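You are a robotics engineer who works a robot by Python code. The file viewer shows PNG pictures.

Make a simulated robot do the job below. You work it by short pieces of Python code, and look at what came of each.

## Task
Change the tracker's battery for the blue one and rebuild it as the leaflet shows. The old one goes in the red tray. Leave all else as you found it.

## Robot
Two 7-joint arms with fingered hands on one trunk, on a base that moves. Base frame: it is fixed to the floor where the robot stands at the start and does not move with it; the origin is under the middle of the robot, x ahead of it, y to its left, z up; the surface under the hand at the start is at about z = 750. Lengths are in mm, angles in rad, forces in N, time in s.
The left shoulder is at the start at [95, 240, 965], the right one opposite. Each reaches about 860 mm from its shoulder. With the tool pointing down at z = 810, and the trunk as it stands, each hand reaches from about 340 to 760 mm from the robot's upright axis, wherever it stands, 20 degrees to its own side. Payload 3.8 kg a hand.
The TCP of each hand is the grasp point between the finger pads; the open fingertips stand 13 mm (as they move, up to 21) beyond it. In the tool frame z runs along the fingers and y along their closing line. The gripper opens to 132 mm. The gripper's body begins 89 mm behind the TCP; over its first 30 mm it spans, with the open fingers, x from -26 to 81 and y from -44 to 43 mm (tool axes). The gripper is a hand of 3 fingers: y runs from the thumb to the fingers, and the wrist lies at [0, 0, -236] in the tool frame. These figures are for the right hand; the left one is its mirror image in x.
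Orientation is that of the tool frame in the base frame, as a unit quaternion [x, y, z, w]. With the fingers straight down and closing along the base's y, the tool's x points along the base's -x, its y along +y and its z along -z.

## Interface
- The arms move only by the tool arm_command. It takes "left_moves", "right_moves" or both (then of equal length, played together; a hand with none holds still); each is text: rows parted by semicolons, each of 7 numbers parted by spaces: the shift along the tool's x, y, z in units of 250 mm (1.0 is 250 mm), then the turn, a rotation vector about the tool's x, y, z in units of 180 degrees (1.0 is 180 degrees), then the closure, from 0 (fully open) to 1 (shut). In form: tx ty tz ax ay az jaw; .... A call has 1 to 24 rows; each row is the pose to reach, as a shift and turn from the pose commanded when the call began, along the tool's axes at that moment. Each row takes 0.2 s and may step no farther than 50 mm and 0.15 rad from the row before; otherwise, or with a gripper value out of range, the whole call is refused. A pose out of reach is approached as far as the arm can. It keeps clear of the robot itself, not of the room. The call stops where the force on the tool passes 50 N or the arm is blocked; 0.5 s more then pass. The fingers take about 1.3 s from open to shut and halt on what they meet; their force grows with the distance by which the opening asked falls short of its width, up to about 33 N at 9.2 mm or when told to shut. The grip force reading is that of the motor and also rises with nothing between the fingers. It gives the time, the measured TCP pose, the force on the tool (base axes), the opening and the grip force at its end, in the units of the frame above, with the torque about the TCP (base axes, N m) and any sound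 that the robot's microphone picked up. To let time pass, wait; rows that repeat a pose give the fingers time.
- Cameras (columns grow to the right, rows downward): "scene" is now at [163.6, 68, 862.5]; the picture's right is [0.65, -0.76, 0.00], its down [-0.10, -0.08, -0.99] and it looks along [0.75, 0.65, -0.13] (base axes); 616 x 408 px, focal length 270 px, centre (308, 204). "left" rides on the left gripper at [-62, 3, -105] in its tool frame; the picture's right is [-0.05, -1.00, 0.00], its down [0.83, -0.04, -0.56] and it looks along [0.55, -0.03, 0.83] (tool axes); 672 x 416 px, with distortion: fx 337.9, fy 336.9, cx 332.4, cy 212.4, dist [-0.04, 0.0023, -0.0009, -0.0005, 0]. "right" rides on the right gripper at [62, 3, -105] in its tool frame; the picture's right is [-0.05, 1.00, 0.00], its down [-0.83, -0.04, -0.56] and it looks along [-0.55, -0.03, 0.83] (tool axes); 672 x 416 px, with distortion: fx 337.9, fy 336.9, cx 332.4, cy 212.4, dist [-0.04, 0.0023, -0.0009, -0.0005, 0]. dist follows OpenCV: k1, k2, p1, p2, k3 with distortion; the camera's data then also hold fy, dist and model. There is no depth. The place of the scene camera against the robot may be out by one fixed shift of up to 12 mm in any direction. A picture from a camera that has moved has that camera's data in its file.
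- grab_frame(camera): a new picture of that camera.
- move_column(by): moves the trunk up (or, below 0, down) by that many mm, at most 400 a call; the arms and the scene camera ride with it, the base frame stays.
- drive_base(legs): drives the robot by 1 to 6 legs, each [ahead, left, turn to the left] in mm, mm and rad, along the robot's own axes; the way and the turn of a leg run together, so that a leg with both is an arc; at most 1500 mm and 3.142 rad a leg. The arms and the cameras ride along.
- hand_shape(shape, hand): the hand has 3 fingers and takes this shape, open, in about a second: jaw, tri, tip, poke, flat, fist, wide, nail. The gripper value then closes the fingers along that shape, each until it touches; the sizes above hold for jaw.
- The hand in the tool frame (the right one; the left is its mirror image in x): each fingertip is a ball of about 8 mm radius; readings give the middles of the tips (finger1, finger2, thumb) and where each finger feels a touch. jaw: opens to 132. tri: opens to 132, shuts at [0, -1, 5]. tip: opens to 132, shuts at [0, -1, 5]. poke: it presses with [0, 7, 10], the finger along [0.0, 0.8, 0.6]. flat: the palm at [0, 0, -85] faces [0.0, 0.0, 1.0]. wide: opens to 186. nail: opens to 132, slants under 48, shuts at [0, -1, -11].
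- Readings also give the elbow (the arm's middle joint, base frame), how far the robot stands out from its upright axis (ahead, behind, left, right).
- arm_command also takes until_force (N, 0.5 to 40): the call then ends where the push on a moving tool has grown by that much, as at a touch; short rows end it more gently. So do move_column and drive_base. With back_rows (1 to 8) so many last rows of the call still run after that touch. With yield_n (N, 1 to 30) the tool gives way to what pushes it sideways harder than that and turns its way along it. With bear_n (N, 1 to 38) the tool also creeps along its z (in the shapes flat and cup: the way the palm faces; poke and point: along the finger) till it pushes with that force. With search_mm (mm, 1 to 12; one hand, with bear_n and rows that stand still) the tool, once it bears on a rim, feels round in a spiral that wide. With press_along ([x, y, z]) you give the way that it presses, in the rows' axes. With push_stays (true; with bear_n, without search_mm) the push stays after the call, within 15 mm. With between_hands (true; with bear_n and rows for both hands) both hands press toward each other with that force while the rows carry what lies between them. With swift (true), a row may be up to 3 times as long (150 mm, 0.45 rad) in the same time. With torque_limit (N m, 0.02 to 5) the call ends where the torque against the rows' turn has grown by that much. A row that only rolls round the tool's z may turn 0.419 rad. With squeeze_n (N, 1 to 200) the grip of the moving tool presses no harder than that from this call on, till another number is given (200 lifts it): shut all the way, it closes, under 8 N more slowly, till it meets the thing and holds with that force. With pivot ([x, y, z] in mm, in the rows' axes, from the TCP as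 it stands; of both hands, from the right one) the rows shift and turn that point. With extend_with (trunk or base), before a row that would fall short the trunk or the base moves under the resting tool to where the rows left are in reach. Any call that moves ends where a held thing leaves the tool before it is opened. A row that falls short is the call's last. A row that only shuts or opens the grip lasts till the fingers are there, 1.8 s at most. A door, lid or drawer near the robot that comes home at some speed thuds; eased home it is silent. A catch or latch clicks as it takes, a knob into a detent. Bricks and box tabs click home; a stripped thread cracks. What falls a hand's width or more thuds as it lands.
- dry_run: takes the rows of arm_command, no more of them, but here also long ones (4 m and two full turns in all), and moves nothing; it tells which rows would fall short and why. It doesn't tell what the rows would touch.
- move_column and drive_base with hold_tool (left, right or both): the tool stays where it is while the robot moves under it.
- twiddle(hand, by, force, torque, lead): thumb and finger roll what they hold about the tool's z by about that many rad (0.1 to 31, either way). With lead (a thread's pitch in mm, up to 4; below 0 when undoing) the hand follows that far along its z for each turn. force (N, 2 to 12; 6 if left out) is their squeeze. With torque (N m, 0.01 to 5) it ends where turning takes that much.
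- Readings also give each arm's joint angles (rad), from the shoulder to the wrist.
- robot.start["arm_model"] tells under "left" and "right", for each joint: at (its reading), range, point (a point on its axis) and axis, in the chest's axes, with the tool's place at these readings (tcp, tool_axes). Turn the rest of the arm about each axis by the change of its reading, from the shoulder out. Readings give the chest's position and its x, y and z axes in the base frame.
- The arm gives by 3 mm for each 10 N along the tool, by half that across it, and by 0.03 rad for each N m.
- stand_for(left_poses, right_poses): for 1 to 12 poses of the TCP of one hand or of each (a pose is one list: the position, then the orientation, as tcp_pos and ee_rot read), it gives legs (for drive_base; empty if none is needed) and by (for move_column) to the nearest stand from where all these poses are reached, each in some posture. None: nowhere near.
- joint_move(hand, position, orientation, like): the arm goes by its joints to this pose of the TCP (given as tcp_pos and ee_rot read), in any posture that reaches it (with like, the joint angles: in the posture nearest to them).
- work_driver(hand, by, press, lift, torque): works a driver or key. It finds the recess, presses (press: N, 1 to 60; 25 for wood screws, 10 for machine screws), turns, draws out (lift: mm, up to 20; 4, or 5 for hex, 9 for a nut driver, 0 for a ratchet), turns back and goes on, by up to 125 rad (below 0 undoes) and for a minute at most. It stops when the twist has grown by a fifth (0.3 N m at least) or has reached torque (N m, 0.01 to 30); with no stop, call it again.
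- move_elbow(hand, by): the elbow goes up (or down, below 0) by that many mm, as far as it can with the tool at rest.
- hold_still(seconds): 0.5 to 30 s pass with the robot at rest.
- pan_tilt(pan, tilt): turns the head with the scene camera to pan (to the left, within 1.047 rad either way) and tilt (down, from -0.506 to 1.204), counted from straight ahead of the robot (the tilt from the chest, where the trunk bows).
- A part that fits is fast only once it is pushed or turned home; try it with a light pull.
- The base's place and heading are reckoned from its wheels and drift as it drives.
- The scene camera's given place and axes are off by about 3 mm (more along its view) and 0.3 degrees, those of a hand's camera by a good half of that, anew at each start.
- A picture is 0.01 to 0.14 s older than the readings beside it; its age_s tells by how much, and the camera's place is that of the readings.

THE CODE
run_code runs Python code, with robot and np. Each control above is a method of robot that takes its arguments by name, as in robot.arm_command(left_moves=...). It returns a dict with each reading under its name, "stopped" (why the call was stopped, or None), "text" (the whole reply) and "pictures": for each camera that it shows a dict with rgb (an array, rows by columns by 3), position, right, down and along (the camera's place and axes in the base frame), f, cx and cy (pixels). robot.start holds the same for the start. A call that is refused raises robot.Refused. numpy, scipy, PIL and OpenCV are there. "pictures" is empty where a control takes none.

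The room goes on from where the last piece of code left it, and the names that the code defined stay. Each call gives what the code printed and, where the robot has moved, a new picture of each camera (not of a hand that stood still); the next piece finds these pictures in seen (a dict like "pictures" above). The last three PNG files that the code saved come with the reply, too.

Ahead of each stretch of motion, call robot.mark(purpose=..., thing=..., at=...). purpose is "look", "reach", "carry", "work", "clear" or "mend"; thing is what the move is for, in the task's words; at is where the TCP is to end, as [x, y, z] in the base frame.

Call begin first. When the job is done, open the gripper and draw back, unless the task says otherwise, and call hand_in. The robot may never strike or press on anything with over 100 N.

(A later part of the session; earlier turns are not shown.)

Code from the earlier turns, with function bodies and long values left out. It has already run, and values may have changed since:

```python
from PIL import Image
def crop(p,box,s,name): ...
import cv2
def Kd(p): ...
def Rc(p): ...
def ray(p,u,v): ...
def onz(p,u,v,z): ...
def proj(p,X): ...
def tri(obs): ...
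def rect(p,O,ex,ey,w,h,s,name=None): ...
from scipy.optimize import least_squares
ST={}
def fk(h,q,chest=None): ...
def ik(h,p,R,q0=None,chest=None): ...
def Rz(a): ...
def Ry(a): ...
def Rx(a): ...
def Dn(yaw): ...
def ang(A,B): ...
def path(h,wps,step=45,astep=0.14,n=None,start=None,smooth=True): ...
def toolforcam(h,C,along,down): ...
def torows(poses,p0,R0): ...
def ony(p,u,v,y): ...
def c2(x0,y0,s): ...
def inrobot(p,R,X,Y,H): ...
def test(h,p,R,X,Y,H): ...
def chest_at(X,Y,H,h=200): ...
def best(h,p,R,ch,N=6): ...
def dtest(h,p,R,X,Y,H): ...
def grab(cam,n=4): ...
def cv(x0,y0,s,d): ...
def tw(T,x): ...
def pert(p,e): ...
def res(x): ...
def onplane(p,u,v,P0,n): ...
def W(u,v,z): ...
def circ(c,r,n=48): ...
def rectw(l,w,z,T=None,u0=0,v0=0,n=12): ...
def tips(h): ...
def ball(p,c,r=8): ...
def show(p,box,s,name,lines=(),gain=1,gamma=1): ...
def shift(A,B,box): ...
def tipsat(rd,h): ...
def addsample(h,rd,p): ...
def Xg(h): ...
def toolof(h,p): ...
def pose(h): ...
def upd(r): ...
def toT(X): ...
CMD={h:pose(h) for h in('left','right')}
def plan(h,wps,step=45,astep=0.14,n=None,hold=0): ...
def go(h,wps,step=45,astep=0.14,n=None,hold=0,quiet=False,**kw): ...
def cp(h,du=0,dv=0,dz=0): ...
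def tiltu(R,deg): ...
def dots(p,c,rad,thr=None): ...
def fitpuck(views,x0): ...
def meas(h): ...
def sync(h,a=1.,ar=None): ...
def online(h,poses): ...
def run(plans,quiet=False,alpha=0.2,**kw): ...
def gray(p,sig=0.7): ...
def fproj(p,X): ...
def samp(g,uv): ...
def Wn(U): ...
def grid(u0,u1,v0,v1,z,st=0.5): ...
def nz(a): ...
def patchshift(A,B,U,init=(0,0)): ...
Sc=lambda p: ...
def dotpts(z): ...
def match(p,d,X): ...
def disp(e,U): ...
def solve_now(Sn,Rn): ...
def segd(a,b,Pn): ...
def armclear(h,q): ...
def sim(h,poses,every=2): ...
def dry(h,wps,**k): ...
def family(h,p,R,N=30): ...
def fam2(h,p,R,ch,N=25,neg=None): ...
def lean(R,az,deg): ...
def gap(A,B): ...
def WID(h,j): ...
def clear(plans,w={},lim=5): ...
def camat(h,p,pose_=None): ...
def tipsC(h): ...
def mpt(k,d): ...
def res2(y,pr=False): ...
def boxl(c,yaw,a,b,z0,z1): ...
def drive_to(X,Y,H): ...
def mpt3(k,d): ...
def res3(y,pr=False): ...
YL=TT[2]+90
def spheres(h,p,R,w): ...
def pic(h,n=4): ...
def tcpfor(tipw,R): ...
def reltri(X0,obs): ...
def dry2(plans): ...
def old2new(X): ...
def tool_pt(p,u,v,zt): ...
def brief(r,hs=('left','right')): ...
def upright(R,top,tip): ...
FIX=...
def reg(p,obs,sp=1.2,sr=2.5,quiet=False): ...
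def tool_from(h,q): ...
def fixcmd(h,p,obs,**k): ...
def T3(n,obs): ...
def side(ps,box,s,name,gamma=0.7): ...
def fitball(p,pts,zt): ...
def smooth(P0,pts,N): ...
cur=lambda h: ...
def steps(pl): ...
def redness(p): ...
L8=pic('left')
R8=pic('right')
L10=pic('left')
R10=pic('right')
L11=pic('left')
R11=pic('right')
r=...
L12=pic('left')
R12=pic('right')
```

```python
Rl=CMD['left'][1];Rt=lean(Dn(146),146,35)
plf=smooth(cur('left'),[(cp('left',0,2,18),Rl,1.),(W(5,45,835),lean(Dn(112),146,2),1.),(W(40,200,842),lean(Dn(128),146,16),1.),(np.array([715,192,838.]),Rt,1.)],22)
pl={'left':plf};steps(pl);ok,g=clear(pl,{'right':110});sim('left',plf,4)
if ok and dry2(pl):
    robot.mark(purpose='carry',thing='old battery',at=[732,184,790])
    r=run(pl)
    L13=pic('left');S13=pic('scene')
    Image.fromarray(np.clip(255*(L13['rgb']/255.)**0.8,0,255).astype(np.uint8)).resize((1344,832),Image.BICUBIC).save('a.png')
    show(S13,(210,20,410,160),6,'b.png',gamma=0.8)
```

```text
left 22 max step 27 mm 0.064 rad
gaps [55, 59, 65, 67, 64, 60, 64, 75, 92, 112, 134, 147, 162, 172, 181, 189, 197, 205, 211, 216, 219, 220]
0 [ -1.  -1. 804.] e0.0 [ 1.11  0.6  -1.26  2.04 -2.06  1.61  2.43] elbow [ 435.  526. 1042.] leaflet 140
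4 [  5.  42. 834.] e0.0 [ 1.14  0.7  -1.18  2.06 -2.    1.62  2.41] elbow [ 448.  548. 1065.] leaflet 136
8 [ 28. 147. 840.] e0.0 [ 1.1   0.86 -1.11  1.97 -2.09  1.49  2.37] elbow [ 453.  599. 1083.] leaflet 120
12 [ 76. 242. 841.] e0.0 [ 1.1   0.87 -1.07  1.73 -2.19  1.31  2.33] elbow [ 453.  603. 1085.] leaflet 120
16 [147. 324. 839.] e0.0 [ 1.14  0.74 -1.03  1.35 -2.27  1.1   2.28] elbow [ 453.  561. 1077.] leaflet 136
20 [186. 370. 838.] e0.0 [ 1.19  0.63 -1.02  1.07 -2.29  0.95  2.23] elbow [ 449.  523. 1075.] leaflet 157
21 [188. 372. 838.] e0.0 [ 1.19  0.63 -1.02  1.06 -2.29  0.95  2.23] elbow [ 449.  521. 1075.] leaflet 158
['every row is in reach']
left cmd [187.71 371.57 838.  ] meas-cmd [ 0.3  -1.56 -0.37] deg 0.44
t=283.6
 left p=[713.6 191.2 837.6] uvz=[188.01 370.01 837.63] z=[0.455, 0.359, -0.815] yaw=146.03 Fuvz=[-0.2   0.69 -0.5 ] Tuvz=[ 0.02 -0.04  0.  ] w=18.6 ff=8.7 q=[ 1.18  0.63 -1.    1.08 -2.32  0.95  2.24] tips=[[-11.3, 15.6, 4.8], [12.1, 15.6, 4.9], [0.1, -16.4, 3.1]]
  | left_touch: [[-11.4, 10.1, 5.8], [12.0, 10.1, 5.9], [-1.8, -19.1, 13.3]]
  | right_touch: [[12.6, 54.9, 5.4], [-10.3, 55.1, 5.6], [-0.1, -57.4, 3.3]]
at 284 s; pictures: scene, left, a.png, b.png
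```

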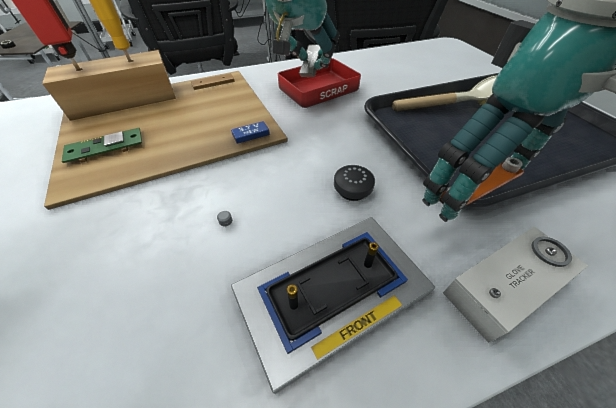

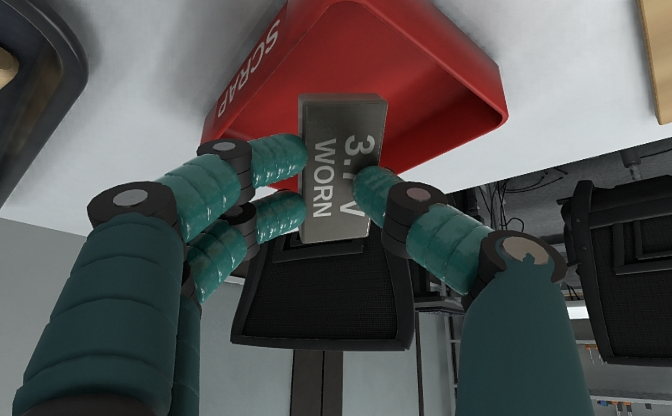

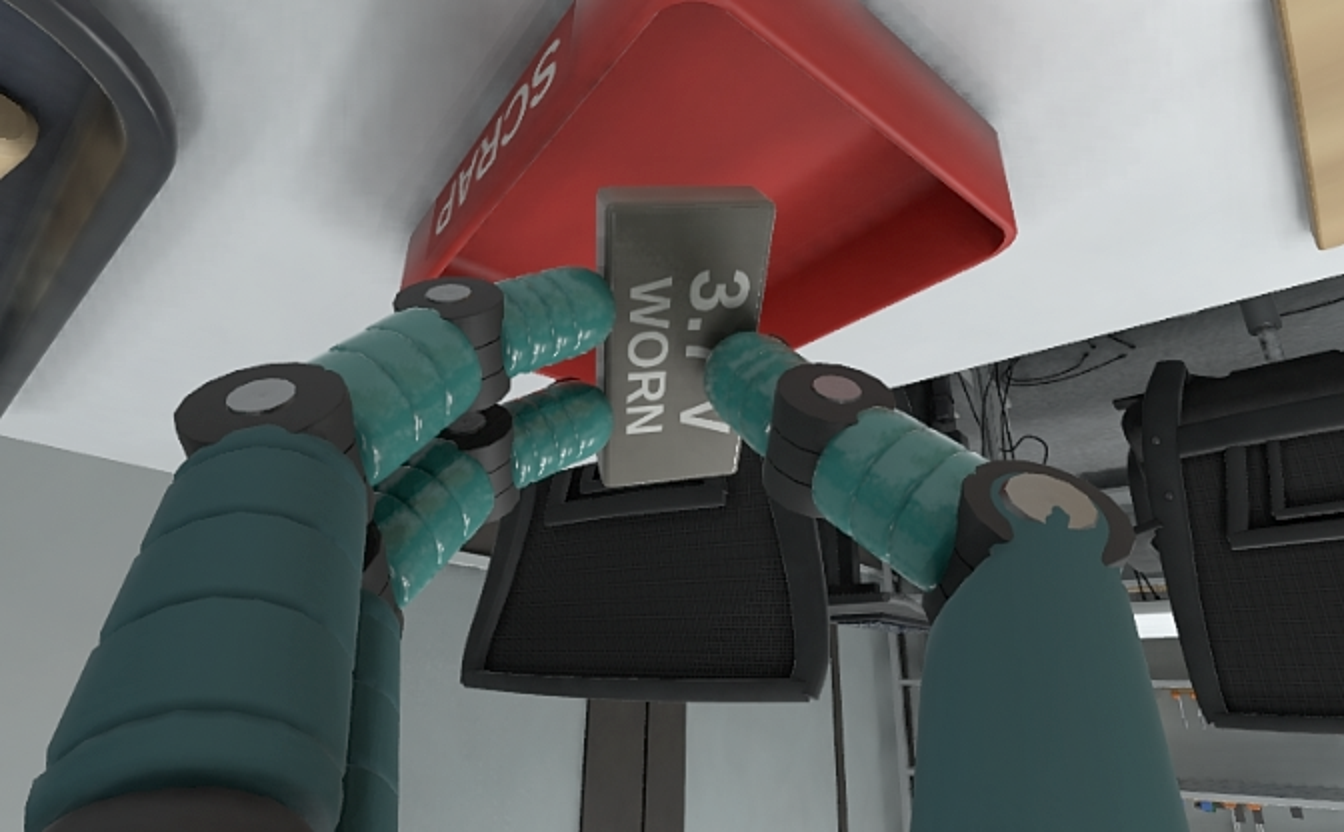

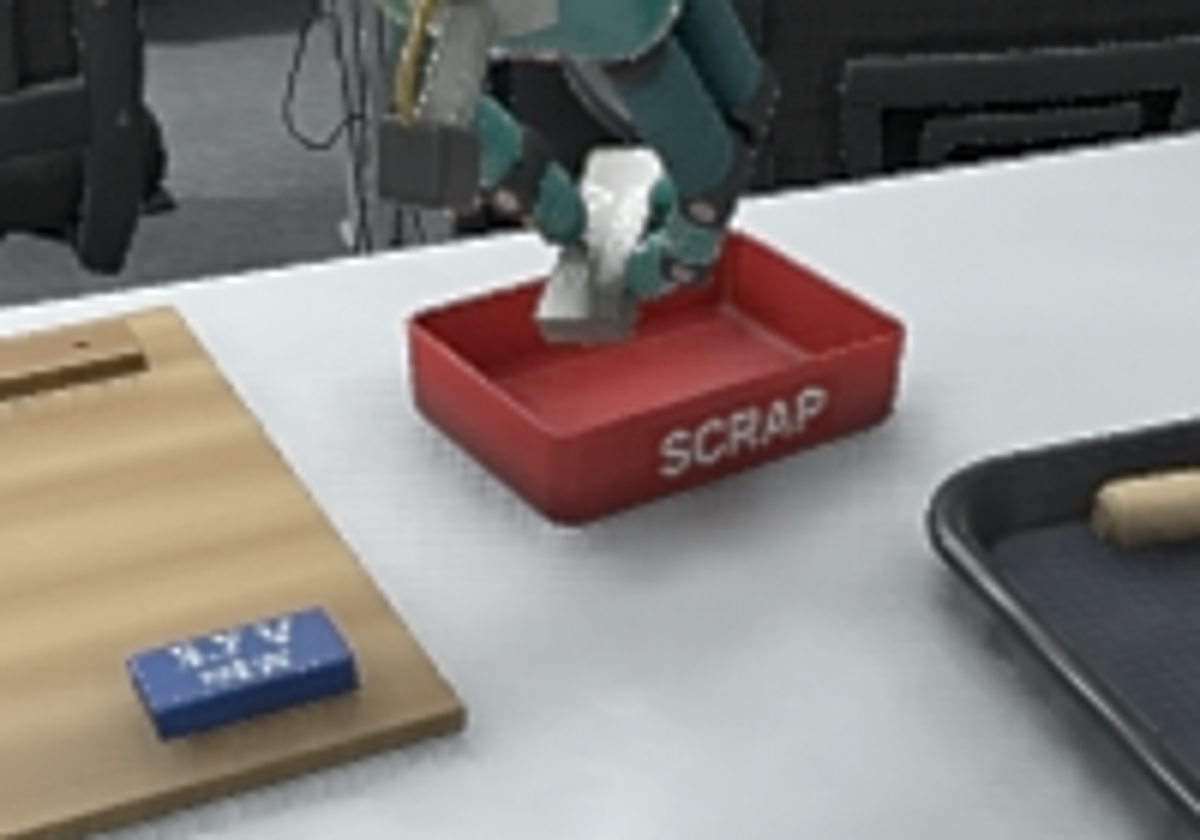

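```python
fb=c2(210,20,6)
for nm,a,b in(('NL',(692,-2),(558,438)),('FL',(1014,240),(408,322))):
    print(nm,tri([(L13,a[0]/2,a[1]/2),(S13,*fb(*b))]))
for uv in ((640,35),(450,258),(740,18),(1000,215),(1000,255),(800,345)): print(uv,onz(L13,uv[0]/2,uv[1]/2,780).round(1))
print([onz(S13,*fb(*uv),780).round() for uv in ((558,438),(408,322),(735,230),(905,328))])
P=np.array([733,182,790.])
for nm,q in(('low end F',(-30,13,18)),('low end T',(-30,-16,25)),('high end F',(30,13,18)),('high end T',(30,-16,25)),('finger knuckle',(-12,48,-15)),('thumb knuckle',(0,-44,-18))): print(nm,(P+Rt@q).round())
print(dry('left',[(P,Rt,1.)]))
```

```text
NL (array([685.84, 214.67, 785.75]), [array([ 3.7, -3. ]), array([ 0.7, -0.3])])
FL (array([781.65, 251.54, 784.78]), [array([1.9, 0.3]), array([0.4, 0.2])])
(640, 35) [691.3 199.4 780. ]
(450, 258) [722.8 115.5 780. ]
(740, 18) [697.3 216.4 780. ]
(1000, 215) [776.  248.8 780. ]
(1000, 255) [793.6 246.8 780. ]
(800, 345) [816.8 181.6 780. ]
[array([696., 214., 780.]), array([794., 251., 780.]), array([850., 113., 780.]), array([751.,  75., 780.])]
low end F [714. 179. 758.]
low end T [733. 201. 752.]
high end F [755. 152. 792.]
high end T [774. 174. 787.]
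finger knuckle [691. 153. 795.]
thumb knuckle [749. 224. 805.]
every row is in reach
True
at 284 s; pictures: scene
```

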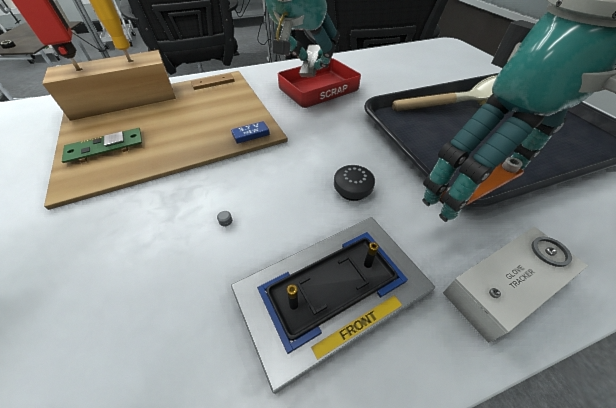

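```python
Rt=lean(Dn(147),146,37);P=np.array([746,186,800.])
if dry('left',[(P+[0,0,-14],Rt,1.)]):
    robot.mark(purpose='carry',thing='old battery',at=[746,186,790])
    r=run({'left':smooth(cur('left'),[(P+[-3,1,18],Rt,1.),(P,Rt,1.)],5)},quiet=True)
    r=go('left',[(P+[0,0,-16],Rt,1.)],step=3,until_force=1.5)
    L14=pic('left');S14=pic('scene')
    Image.fromarray(np.clip(255*(L14['rgb']/255.)**0.8,0,255).astype(np.uint8)).resize((1344,832),Image.BICUBIC).save('a.png')
    show(S14,(250,20,390,125),8,'b.png',gamma=0.8)
```

```text
every row is in reach
left cmd [202.88 399.15 790.28] meas-cmd [ 0.1  -0.38 -0.01] deg 0.09
t=286.5
 left p=[745.6 185.8 790.3] uvz=[202.98 398.77 790.27] z=[0.473, 0.372, -0.799] yaw=147.33 Fuvz=[-0.86  0.27  0.4 ] Tuvz=[ 0.03  0.01 -0.01] w=17.9 ff=9.3 q=[ 1.19  0.48 -0.99  0.71 -2.26  0.75  2.07] tips=[[-12.0, 15.7, 5.1], [12.1, 15.6, 4.9], [0.1, -16.4, 3.1]]
  | left_touch: [[-10.9, 10.0, 7.5], [12.1, 10.3, 6.7], [-2.0, -18.4, 13.0]]
  | right_touch: [[11.7, 55.1, 4.7], [-9.7, 55.1, 4.9], [-0.1, -57.7, 2.4]]
  STOPPED: stopped in row 5 (left hand): the force on the tool changed by as much as was asked; the commanded pose now li
at 287 s; pictures: scene, left, a.png, b.png
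```

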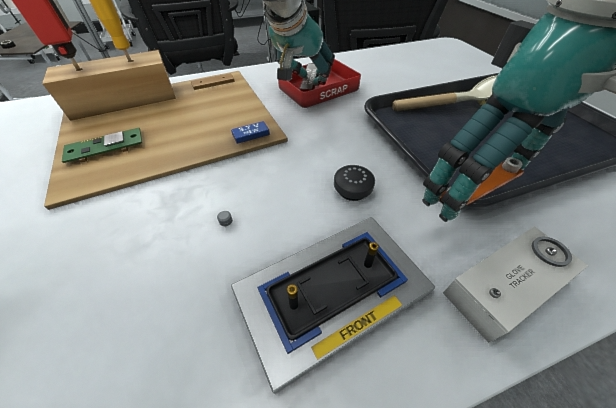

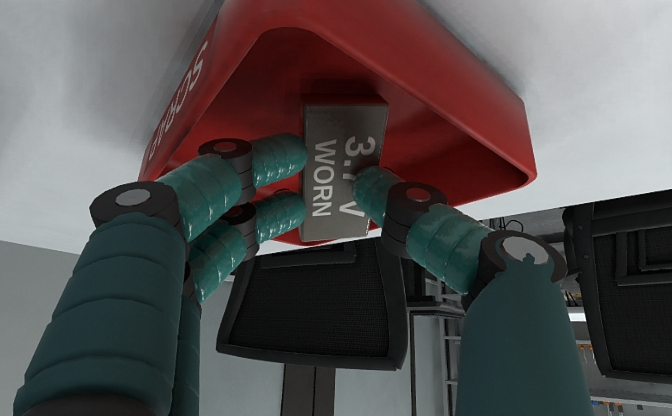

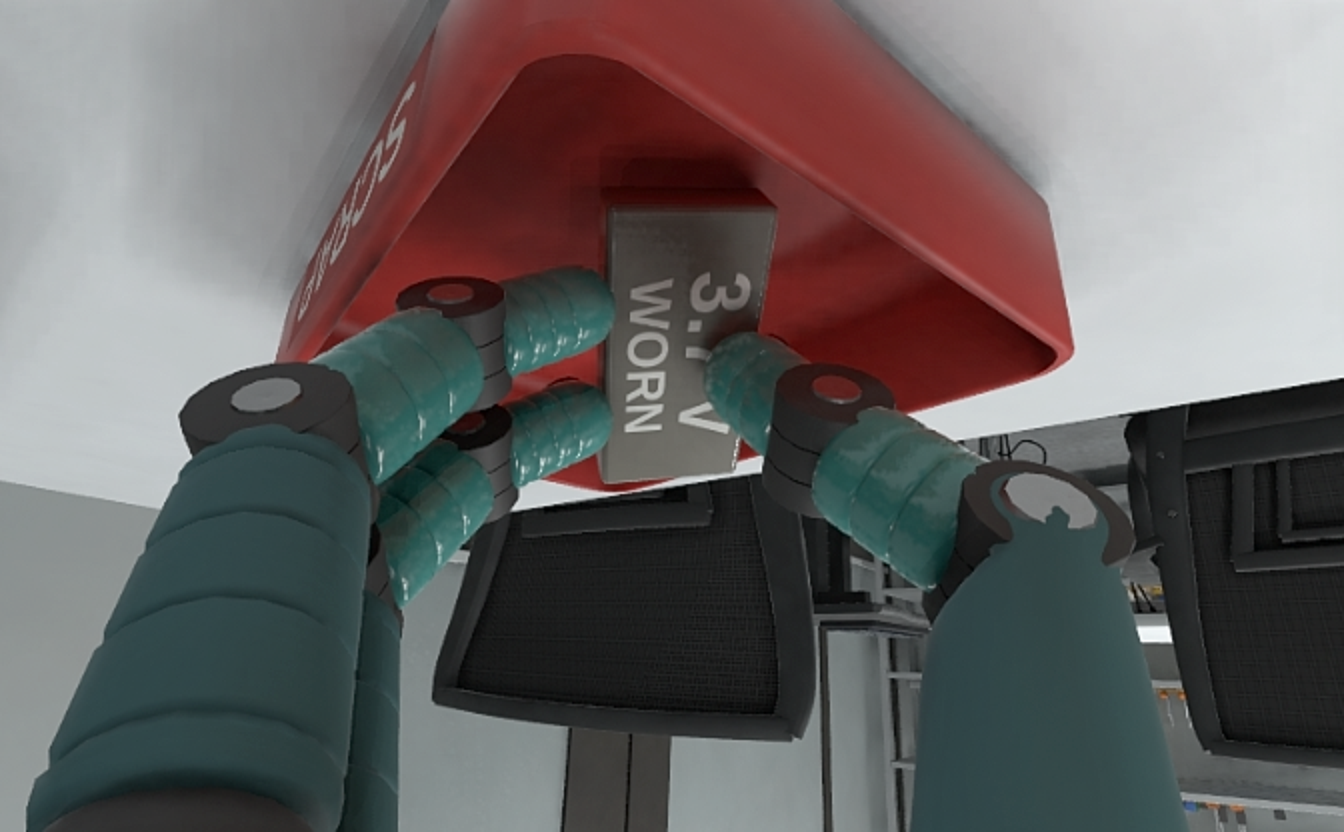

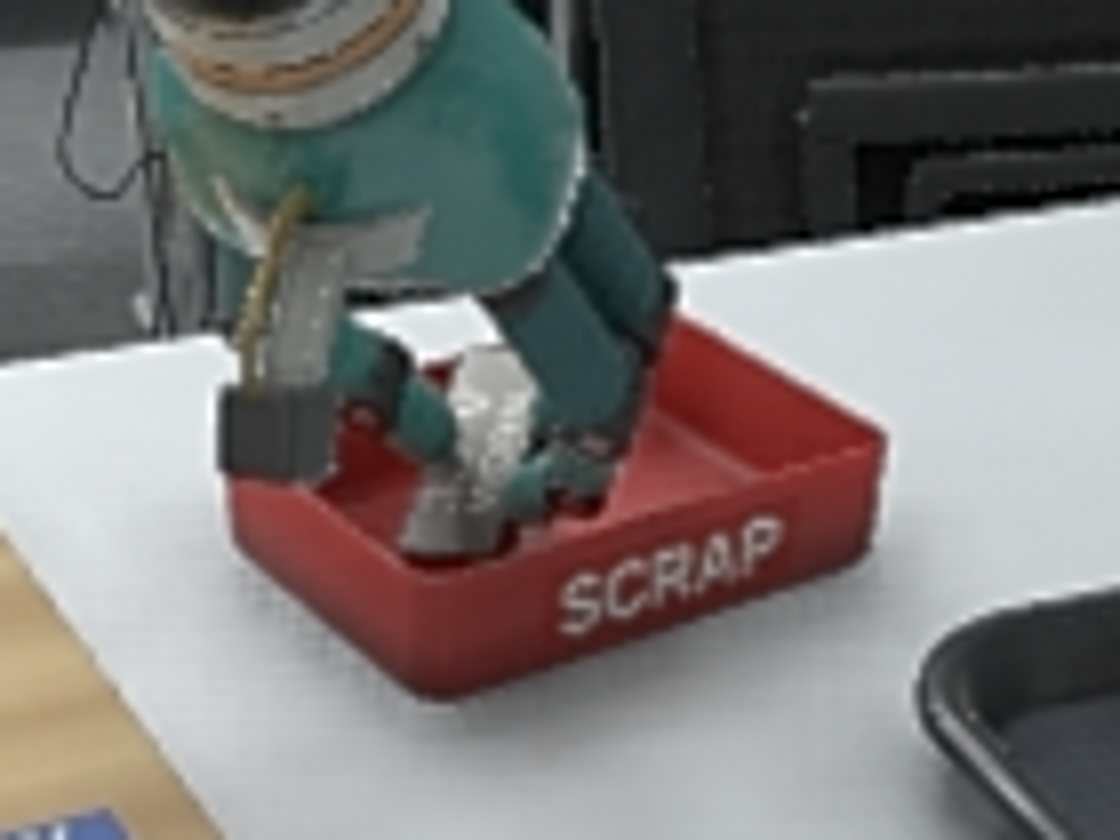

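```python
fb=c2(210,20,6)
cs=np.array([onz(S13,*fb(*uv),771) for uv in ((127,655),(322,606),(358,655),(160,712))]);print(cs.round(1))
NB=cs.mean(0);d=(cs[1]-cs[0])+(cs[2]-cs[3]);ynb=np.degrees(np.arctan2(d[1],d[0]))+180;print(NB,ynb,np.linalg.norm(d)/2)
robot.mark(purpose='clear',thing='old battery',at=(CMD['left'][0]+[0,0,45]).tolist())
r=run({'left':[(*CMD['left'],0.75)]*3},quiet=True)
P=CMD['left'][0]
plf=smooth(cur('left'),[(P+[-6,4,40],Rt,0.72),(np.array([690,240,850.]),lean(Dn(128),146,20),0.68),(np.array([NB[0],NB[1],820.]),Dn(ynb),0.66)],15)
pl={'left':plf};steps(pl);ok,g=clear(pl,{'right':110})
if ok and dry2(pl):
    robot.mark(purpose='reach',thing='blue battery',at=[NB[0],NB[1],773])
    r=run(pl)
    L15=pic('left');S15=pic('scene')
    show(L15,(200,0,470,260),4,'a.png',[boxl(NB,ynb-90,30,60,759,771)],gamma=0.8)
    show(S15,(210,40,390,165),6,'b.png',gamma=0.8)
```

```text
[[612.4 357.4 771. ]
 [626.4 299.7 771. ]
 [598.5 291.9 771. ]
 [582.2 348.9 771. ]]
[604.87 324.47 771.  ] 104.82704451612378 59.30621072074659
left 15 max step 21 mm 0.128 rad
gaps [234, 234, 234, 236, 242, 244, 245, 247, 247, 244, 241, 236, 232, 231, 231]
['every row is in reach']
left cmd [ 27.94 307.16 820.  ] meas-cmd [ 0.02 -1.13  1.97] deg 0.42
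t=291.4
 left p=[603.8 324.1 822. ] uvz=[ 27.95 306.03 821.97] z=[0.004, 0.005, -1.0] yaw=105.04 Fuvz=[-0.19  0.38 -0.8 ] Tuvz=[ 0.01  0.02 -0.03] w=43.8 ff=0.1 q=[ 1.17  0.84 -1.07  1.29 -1.83  1.45  1.43] tips=[[-12.1, 30.0, 4.5], [12.0, 29.8, 5.0], [-0.3, -31.0, 3.8]]
  | right_touch: [[12.2, 55.1, 5.3], [-9.3, 55.5, 4.6], [-0.5, -56.9, 2.7]]
at 291 s; pictures: scene, left, a.png, b.png
```

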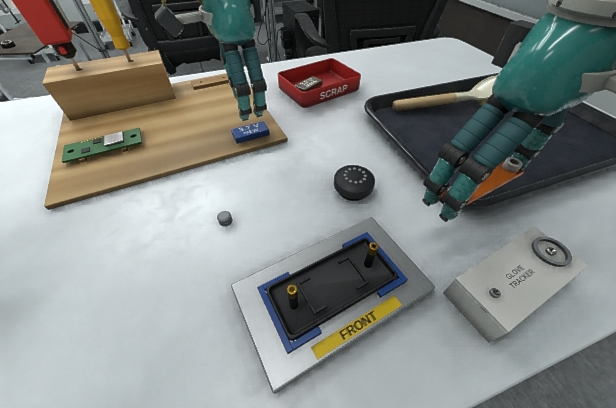

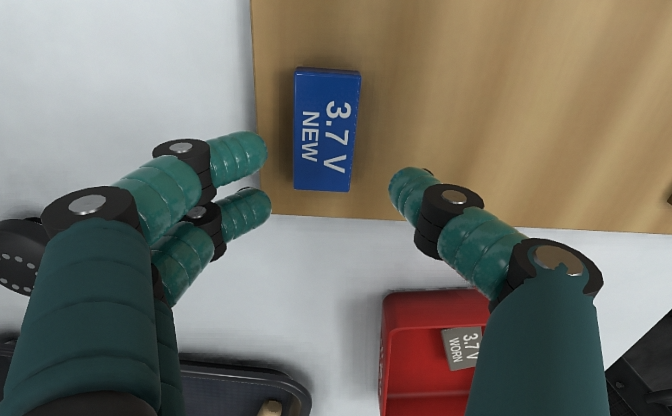

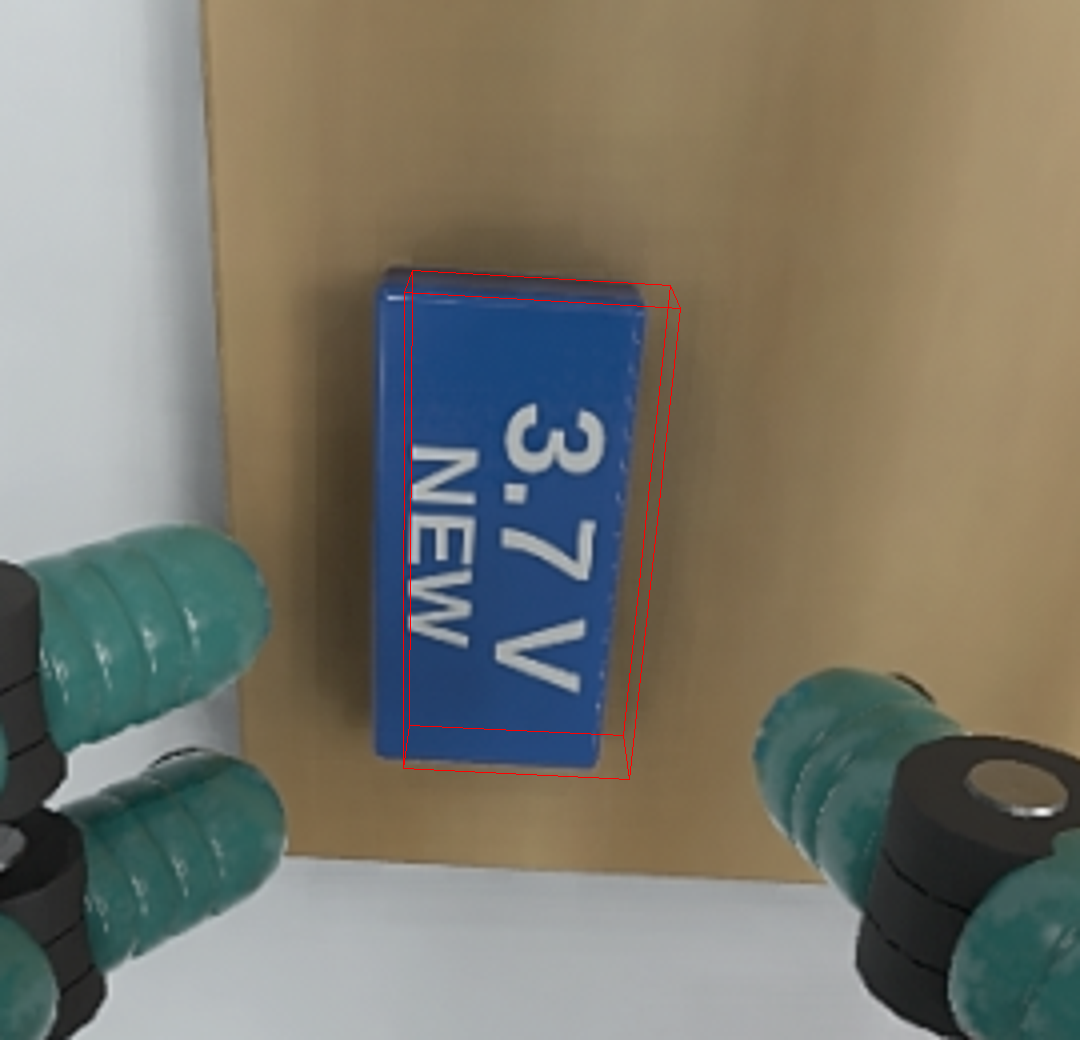

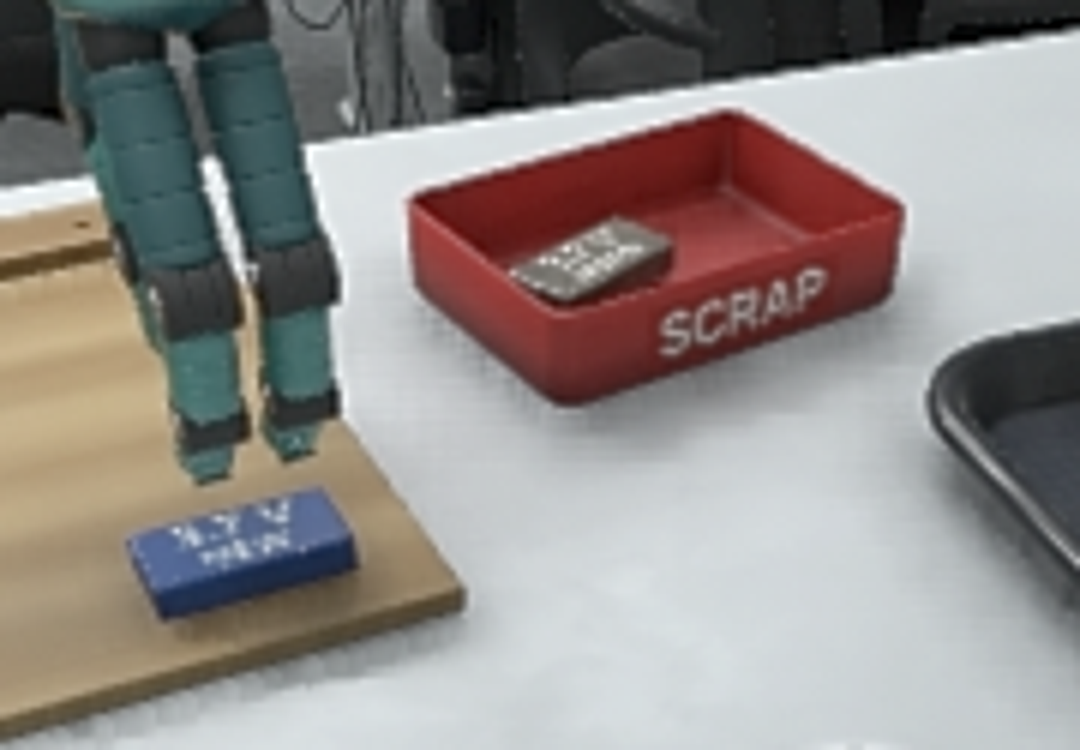

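```python
fa=c2(200,0,4)
def edgefit(p,guess,L=60,Wd=29.8,fixz=None,rng=3.0):
    "fit top rectangle of a blue box by its silhouette sides; guess=(x,y,z,yaw_long)"
    pass
cs=[(377,292),(645,309),(598,768),(375,757)]
def fitrect(p,uvs,x0,L=59.3,Wd=29.6,zfix=None):
    sg=[(-1,-1),(-1,1),(1,1),(1,-1)]
    def pts(x): return np.array([np.array([x[0],x[1],x[2] if zfix is None else zfix])+Rz(x[3]-180)@[a*L/2,b*Wd/2,0] for a,b in sg])
    s=least_squares(lambda x:(proj(p,pts(x))-uvs).ravel(),x0);return s.x,np.abs(s.fun).max()
x,e=fitrect(L15,np.array([fa(*c) for c in cs]),[*NB,ynb]);print(x,e)
x,e=fitrect(L15,np.array([fa(*c) for c in cs]),[*NB,ynb],zfix=771);print(x,e)
fb=c2(210,40,6)
print(tri([(L15,*fa(377,292)),(S15,*fb(160,592))]),tri([(L15,*fa(375,757)),(S15,*fb(358,537))]))
print(CMD['left'][0],L15['tool'][0] if 'tool' in L15 else None)
```

```text
[601.36 323.15 768.35 104.31] 0.36549658571414056
[601.15 323.97 774.01 104.3 ] 1.3411456671218218
(array([579.91, 348.86, 772.52]), [array([-0. ,  0.6]), array([-0.1,  0.1])]) (array([594.11, 292.65, 772.84]), [array([0. , 1.2]), array([-0.3,  0.2])])
[604.66 324.4  820.39] [604.66 324.4  820.39]
at 291 s; pictures: none, as the robot has not moved
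```

```python
NB=np.array([601.3,323.3,770.3]);ynb=104.3
r=go('left',[(NB+[0,0,20],Dn(ynb),0.68),(NB+[0,0,8],Dn(ynb),0.70)],step=15,alpha=0)
L16=pic('left');side([L8,L16],(260,70,420,270),4,'a.png',0.7)
```

```text
left cmd [ 27.96 303.4  778.3 ] meas-cmd [0.63 0.39 0.1 ] deg 0.39
t=292.5
 left p=[601.9 322.8 778.4] uvz=[ 28.59 303.79 778.4 ] z=[0.003, 0.004, -1.0] yaw=104.54 Fuvz=[ 0.19 -0.38  0.  ] Tuvz=[ 0.01  0.04 -0.03] w=39.4 ff=0.1 q=[ 1.13  0.79 -1.09  1.23 -1.86  1.38  1.4 ] tips=[[-12.2, 27.4, 5.4], [11.9, 27.5, 5.0], [0.2, -27.9, 3.6]]
  | right_touch: [[12.4, 54.7, 5.6], [-9.8, 55.1, 4.8], [0.0, -56.9, 3.3]]
at 292 s; pictures: scene, left, a.png
```

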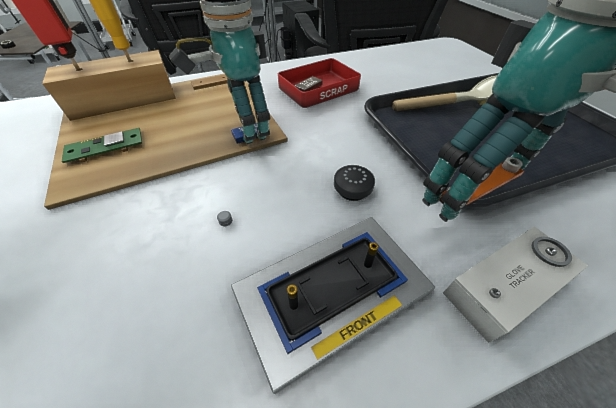

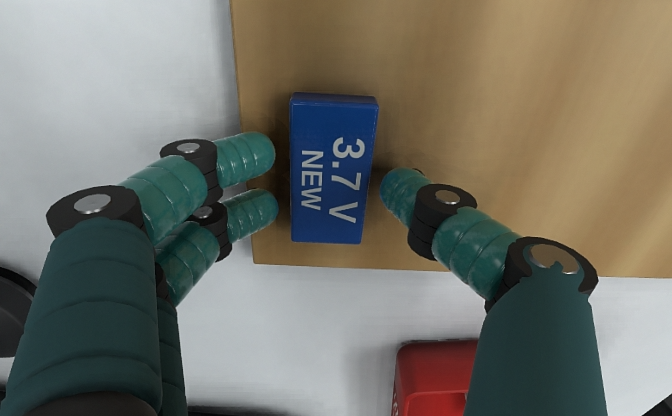

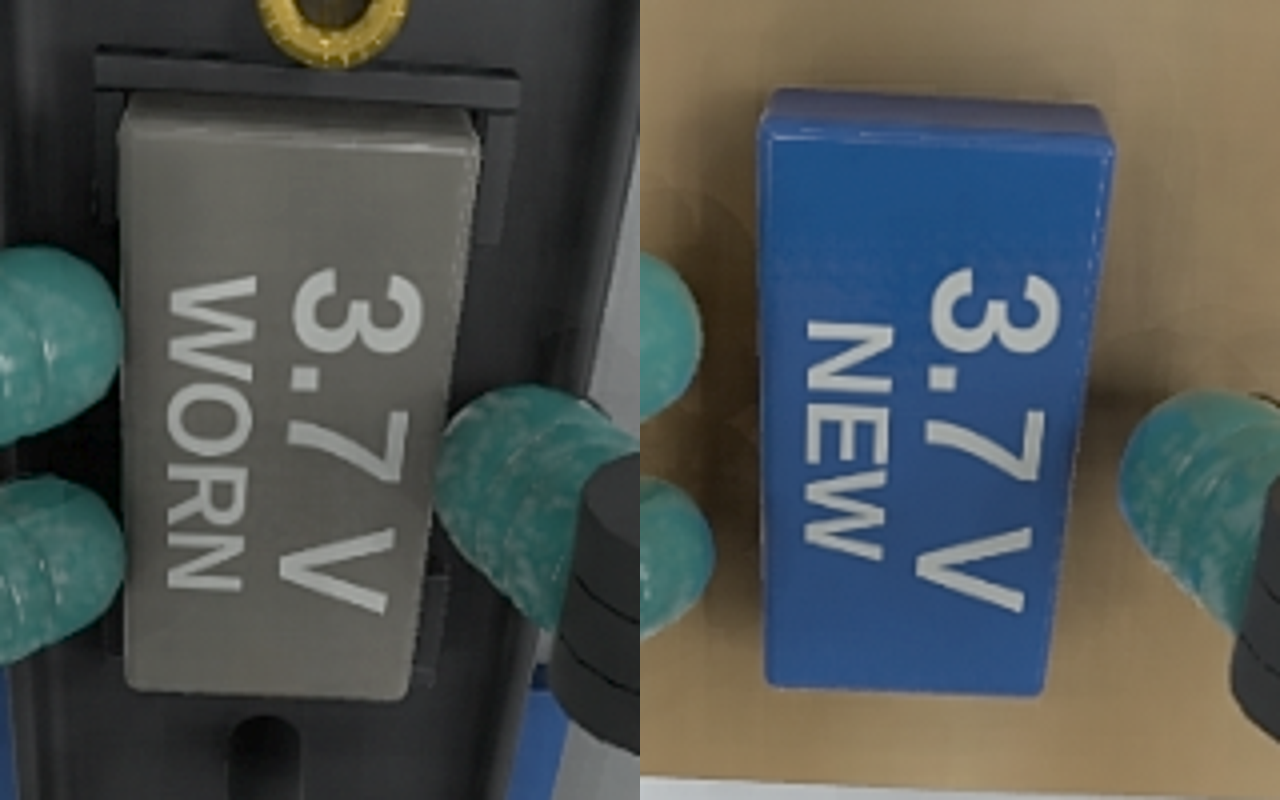

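```python
def toolpic(p):
    q=dict(p);t,R=p['tool'];return q,t,R
def batt_rel(A,B,zA):
    "pose of the '3.7 V' print in B relative to the hand, given its depth zA in A"
    tA,RA=A['tool'];tB,RB=B['tool']
    px=np.array([(u,v) for u in np.arange(330,368,1.) for v in np.arange(134,226,1.)])
    px=px[px[:,0]<372-(px[:,1]-134)*0.125]
    X=np.array([tool_pt(A,u,v,zA) for u,v in px]);a=nz(samp(cv2.GaussianBlur(A['rgb'][...,0].astype(float),(0,0),1),px));gb=cv2.GaussianBlur(B['rgb'][...,0].astype(float),(0,0),1)
    def f(x):
        Y=(Rz(x[3])@X.T).T+x[:3];return nz(samp(gb,proj(B,tB+Y@RB.T)))-a
    s=least_squares(f,[0.01,0.01,1,0.01],diff_step=None,x_scale=1);return s.x,np.mean(s.fun**2)
print(batt_rel(L8,L16,6.2))
f2=c2(260,70,4)
for uv in ((758-640,128),(1115-640,143),(1043-640,695),(765-640,686)): print(tool_pt(L16,*f2(*uv),7.6))
```

```text
(array([0.33, 0.27, 0.74, 0.03]), np.float64(0.063595218878812))
[-29.19  15.5    7.6 ]
[-29.53 -14.12   7.6 ]
[ 29.57 -13.97   7.6 ]
[29.88 15.76  7.6 ]
at 292 s; pictures: none, as the robot has not moved
```

```python
p=CMD['left'][0]+CMD['left'][1]@[0.2,0.3,3.3];Rr=CMD['left'][1]
r=run({'left':[(p,Rr,0.70),(p,Rr,0.70),(p,Rr,1.0),(p,Rr,1.0)]},squeeze_n=10,alpha=0)
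L17=pic('left');print(batt_rel(L8,L17,6.2))
side([L16,L17],(260,70,420,270),4,'a.png',0.7)
```

```text
left cmd [ 28.14 303.09 775.  ] meas-cmd [ 0.29  0.8  -0.25] deg 0.39
t=294.2
 left p=[601.9 323.  774.7] uvz=[ 28.44 303.88 774.75] z=[0.003, 0.005, -1.0] yaw=104.50 Fuvz=[0.2  0.32 0.21] Tuvz=[0.04 0.03 0.04] w=26.1 ff=9.9 q=[ 1.12  0.79 -1.09  1.22 -1.87  1.37  1.4 ] tips=[[-12.1, 19.0, 4.6], [12.1, 19.9, 5.4], [0.5, -22.7, 3.4]]
  | left_touch: [[-11.3, 14.5, 4.9], [12.4, 13.4, 5.2], [-0.5, -16.5, 4.6]]
  | right_touch: [[12.1, 55.4, 3.9], [-9.7, 54.3, 4.5], [-0.2, -57.4, 3.3]]
(array([ 0.32, -0.56, -3.1 ,  0.05]), np.float64(0.040482840634115946))
at 294 s; pictures: scene, left, a.png
```

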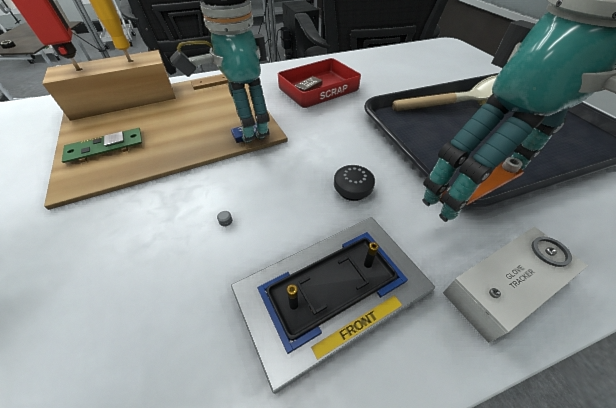

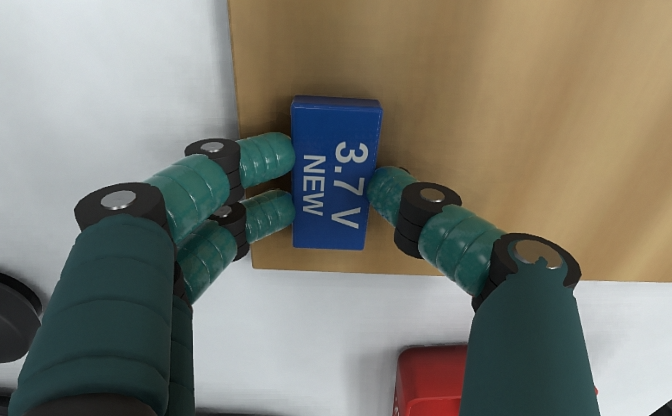

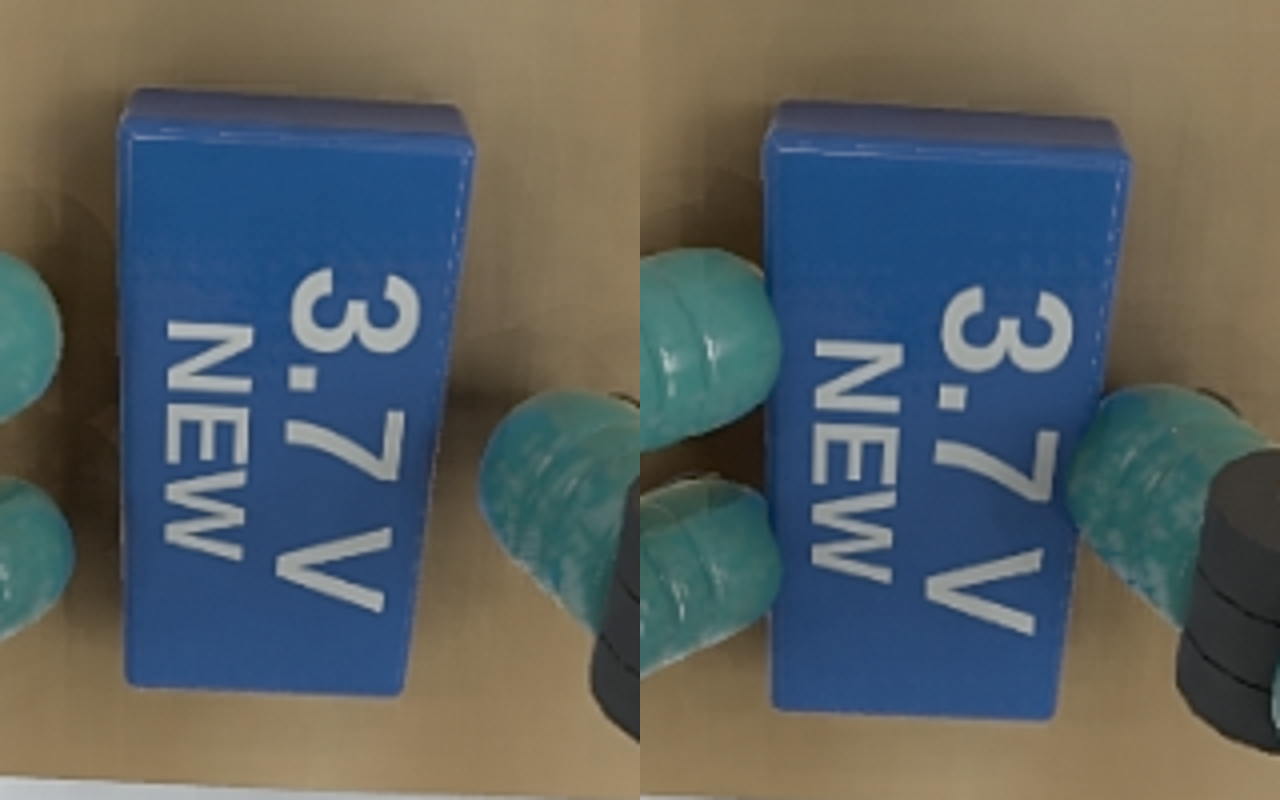

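```python
robot.mark(purpose='carry',thing='blue battery',at=W(0,0,786).tolist())
r=go('left',[(cp('left',0,0,10),CMD['left'][1],1.0)],step=4,alpha=0)
L18=pic('left');print(batt_rel(L8,L18,6.2))
side([L17,L18],(260,70,420,270),4,'a.png',0.7)
```

```text
left cmd [ 28.14 303.09 785.  ] meas-cmd [0.77 0.23 0.27] deg 0.46
t=295.3
 left p=[601.5 322.4 785.3] uvz=[ 28.91 303.32 785.27] z=[0.004, 0.006, -1.0] yaw=104.52 Fuvz=[ 0.06 -0.13 -0.5 ] Tuvz=[ 0.02  0.   -0.01] w=26.2 ff=10.1 q=[ 1.13  0.8  -1.09  1.24 -1.86  1.39  1.4 ] tips=[[-12.1, 19.0, 4.6], [12.1, 19.9, 5.4], [0.5, -22.7, 3.4]]
  | left_touch: [[-10.5, 14.3, 5.1], [11.5, 14.6, 5.1], [0.0, -16.0, 4.1]]
  | right_touch: [[12.1, 54.5, 5.6], [-9.6, 55.6, 4.9], [-0.3, -56.1, 3.3]]
(array([ 0.19, -0.55, -3.37,  0.06]), np.float64(0.041088271703947014))
at 295 s; pictures: scene, left, a.png
```

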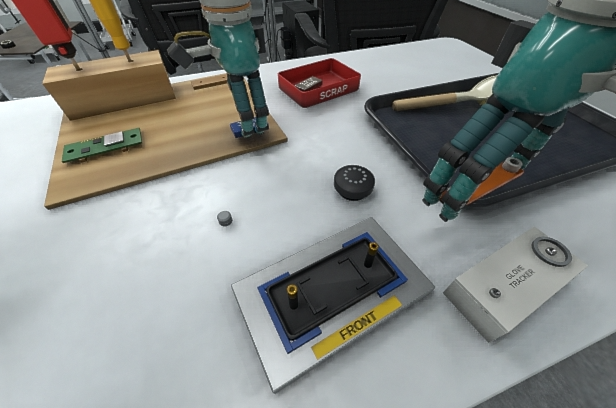

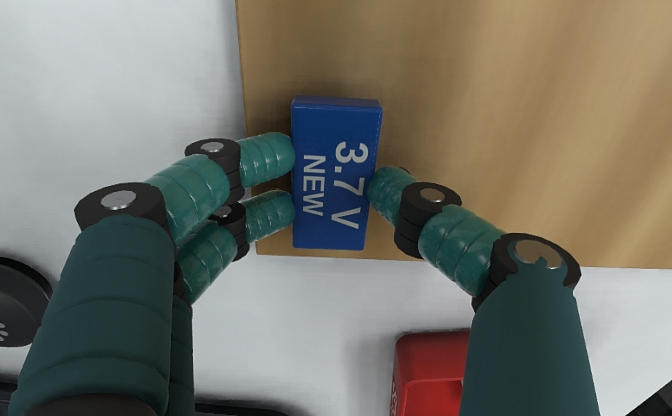

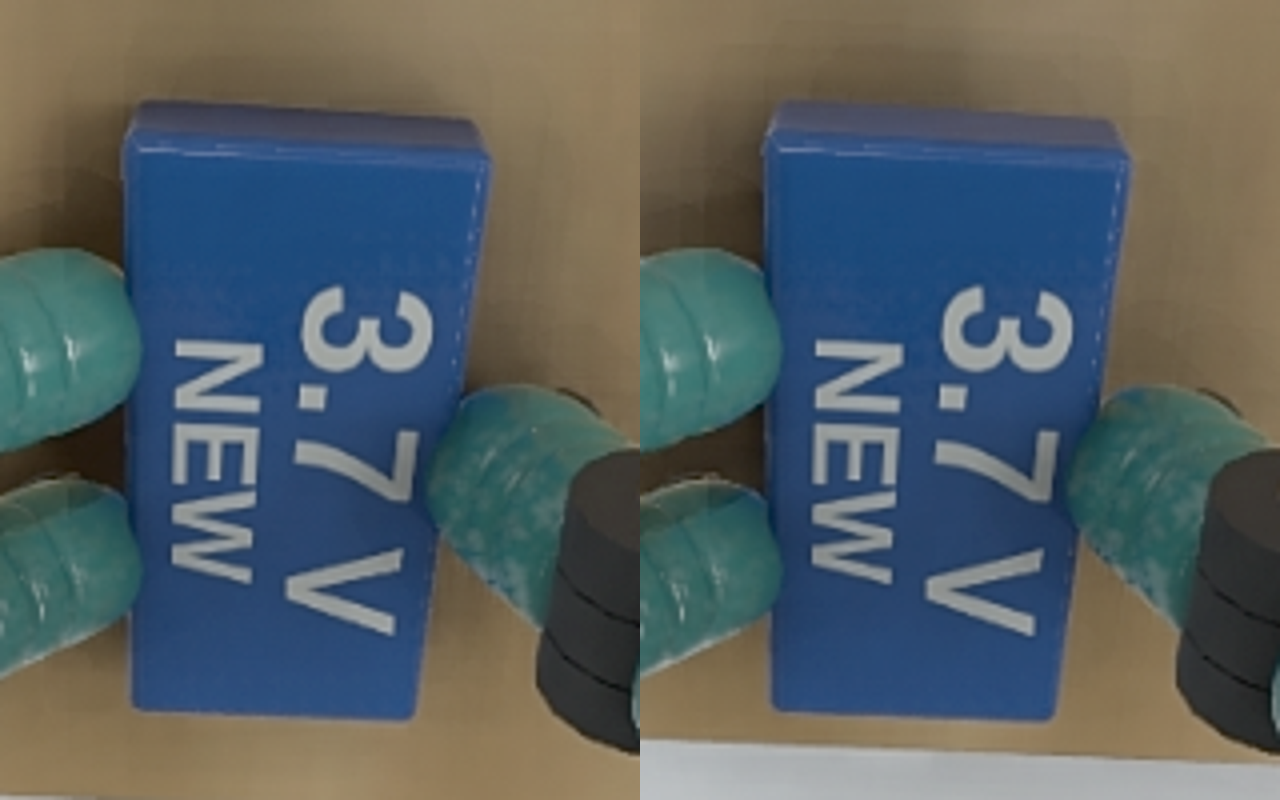

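```python
plf=smooth(cur('left'),[(W(25,270,812),Dn(105),1.),(W(4,50,832),Dn(YL),1.),(W(0,4,824),Dn(YL),1.),(W(0,0,808),Dn(YL),1.)],15)
plf+=[(W(0,0,802),Dn(YL),1.),(W(0,0,797),Dn(YL),1.),(W(0,0,795),Dn(YL),1.)]
pl={'left':plf};steps(pl);ok,g=clear(pl,{'right':110})
if ok:
    r=run(pl,alpha=0)
    L19=pic('left');R19=pic('right');print(batt_rel(L8,L19,6.2))
    show(L19,(230,0,450,340),3.2,'a.png',[[W(*FIX[k])] for k in FIX],gamma=0.6)
    side([R8,R19],(560,40,672,190),5.5,'b.png',0.5)
```

```text
left 18 max step 29 mm 0.006 rad
gaps [238, 229, 214, 191, 165, 140, 116, 96, 79, 69, 67, 67, 66, 59, 57, 54, 52, 51]
left cmd [  0.   0. 795.] meas-cmd [ 1.49 -1.12 -0.01] deg 0.25
t=299.1
 left p=[303.2 255.5 795. ] uvz=[  1.49  -1.12 794.99] z=[0.002, -0.001, -1.0] yaw=107.58 Fuvz=[ 0.81 -1.41  0.  ] Tuvz=[-0.01 -0.01 -0.03] w=26.2 ff=10.1 q=[ 1.06  0.58 -1.23  2.03 -2.1   1.63  2.39] tips=[[-12.1, 19.0, 4.6], [12.1, 19.9, 5.4], [0.5, -22.7, 3.4]]
  | left_touch: [[-11.5, 14.5, 5.3], [12.4, 14.4, 5.5], [-0.2, -16.1, 4.0]]
  | right_touch: [[12.3, 55.5, 4.8], [-9.7, 54.4, 5.0], [0.6, -57.5, 3.6]]
(array([ 0.23, -0.52, -3.45, -0.04]), np.float64(0.03933688834959218))
at 299 s; pictures: scene, left, a.png, b.png
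```

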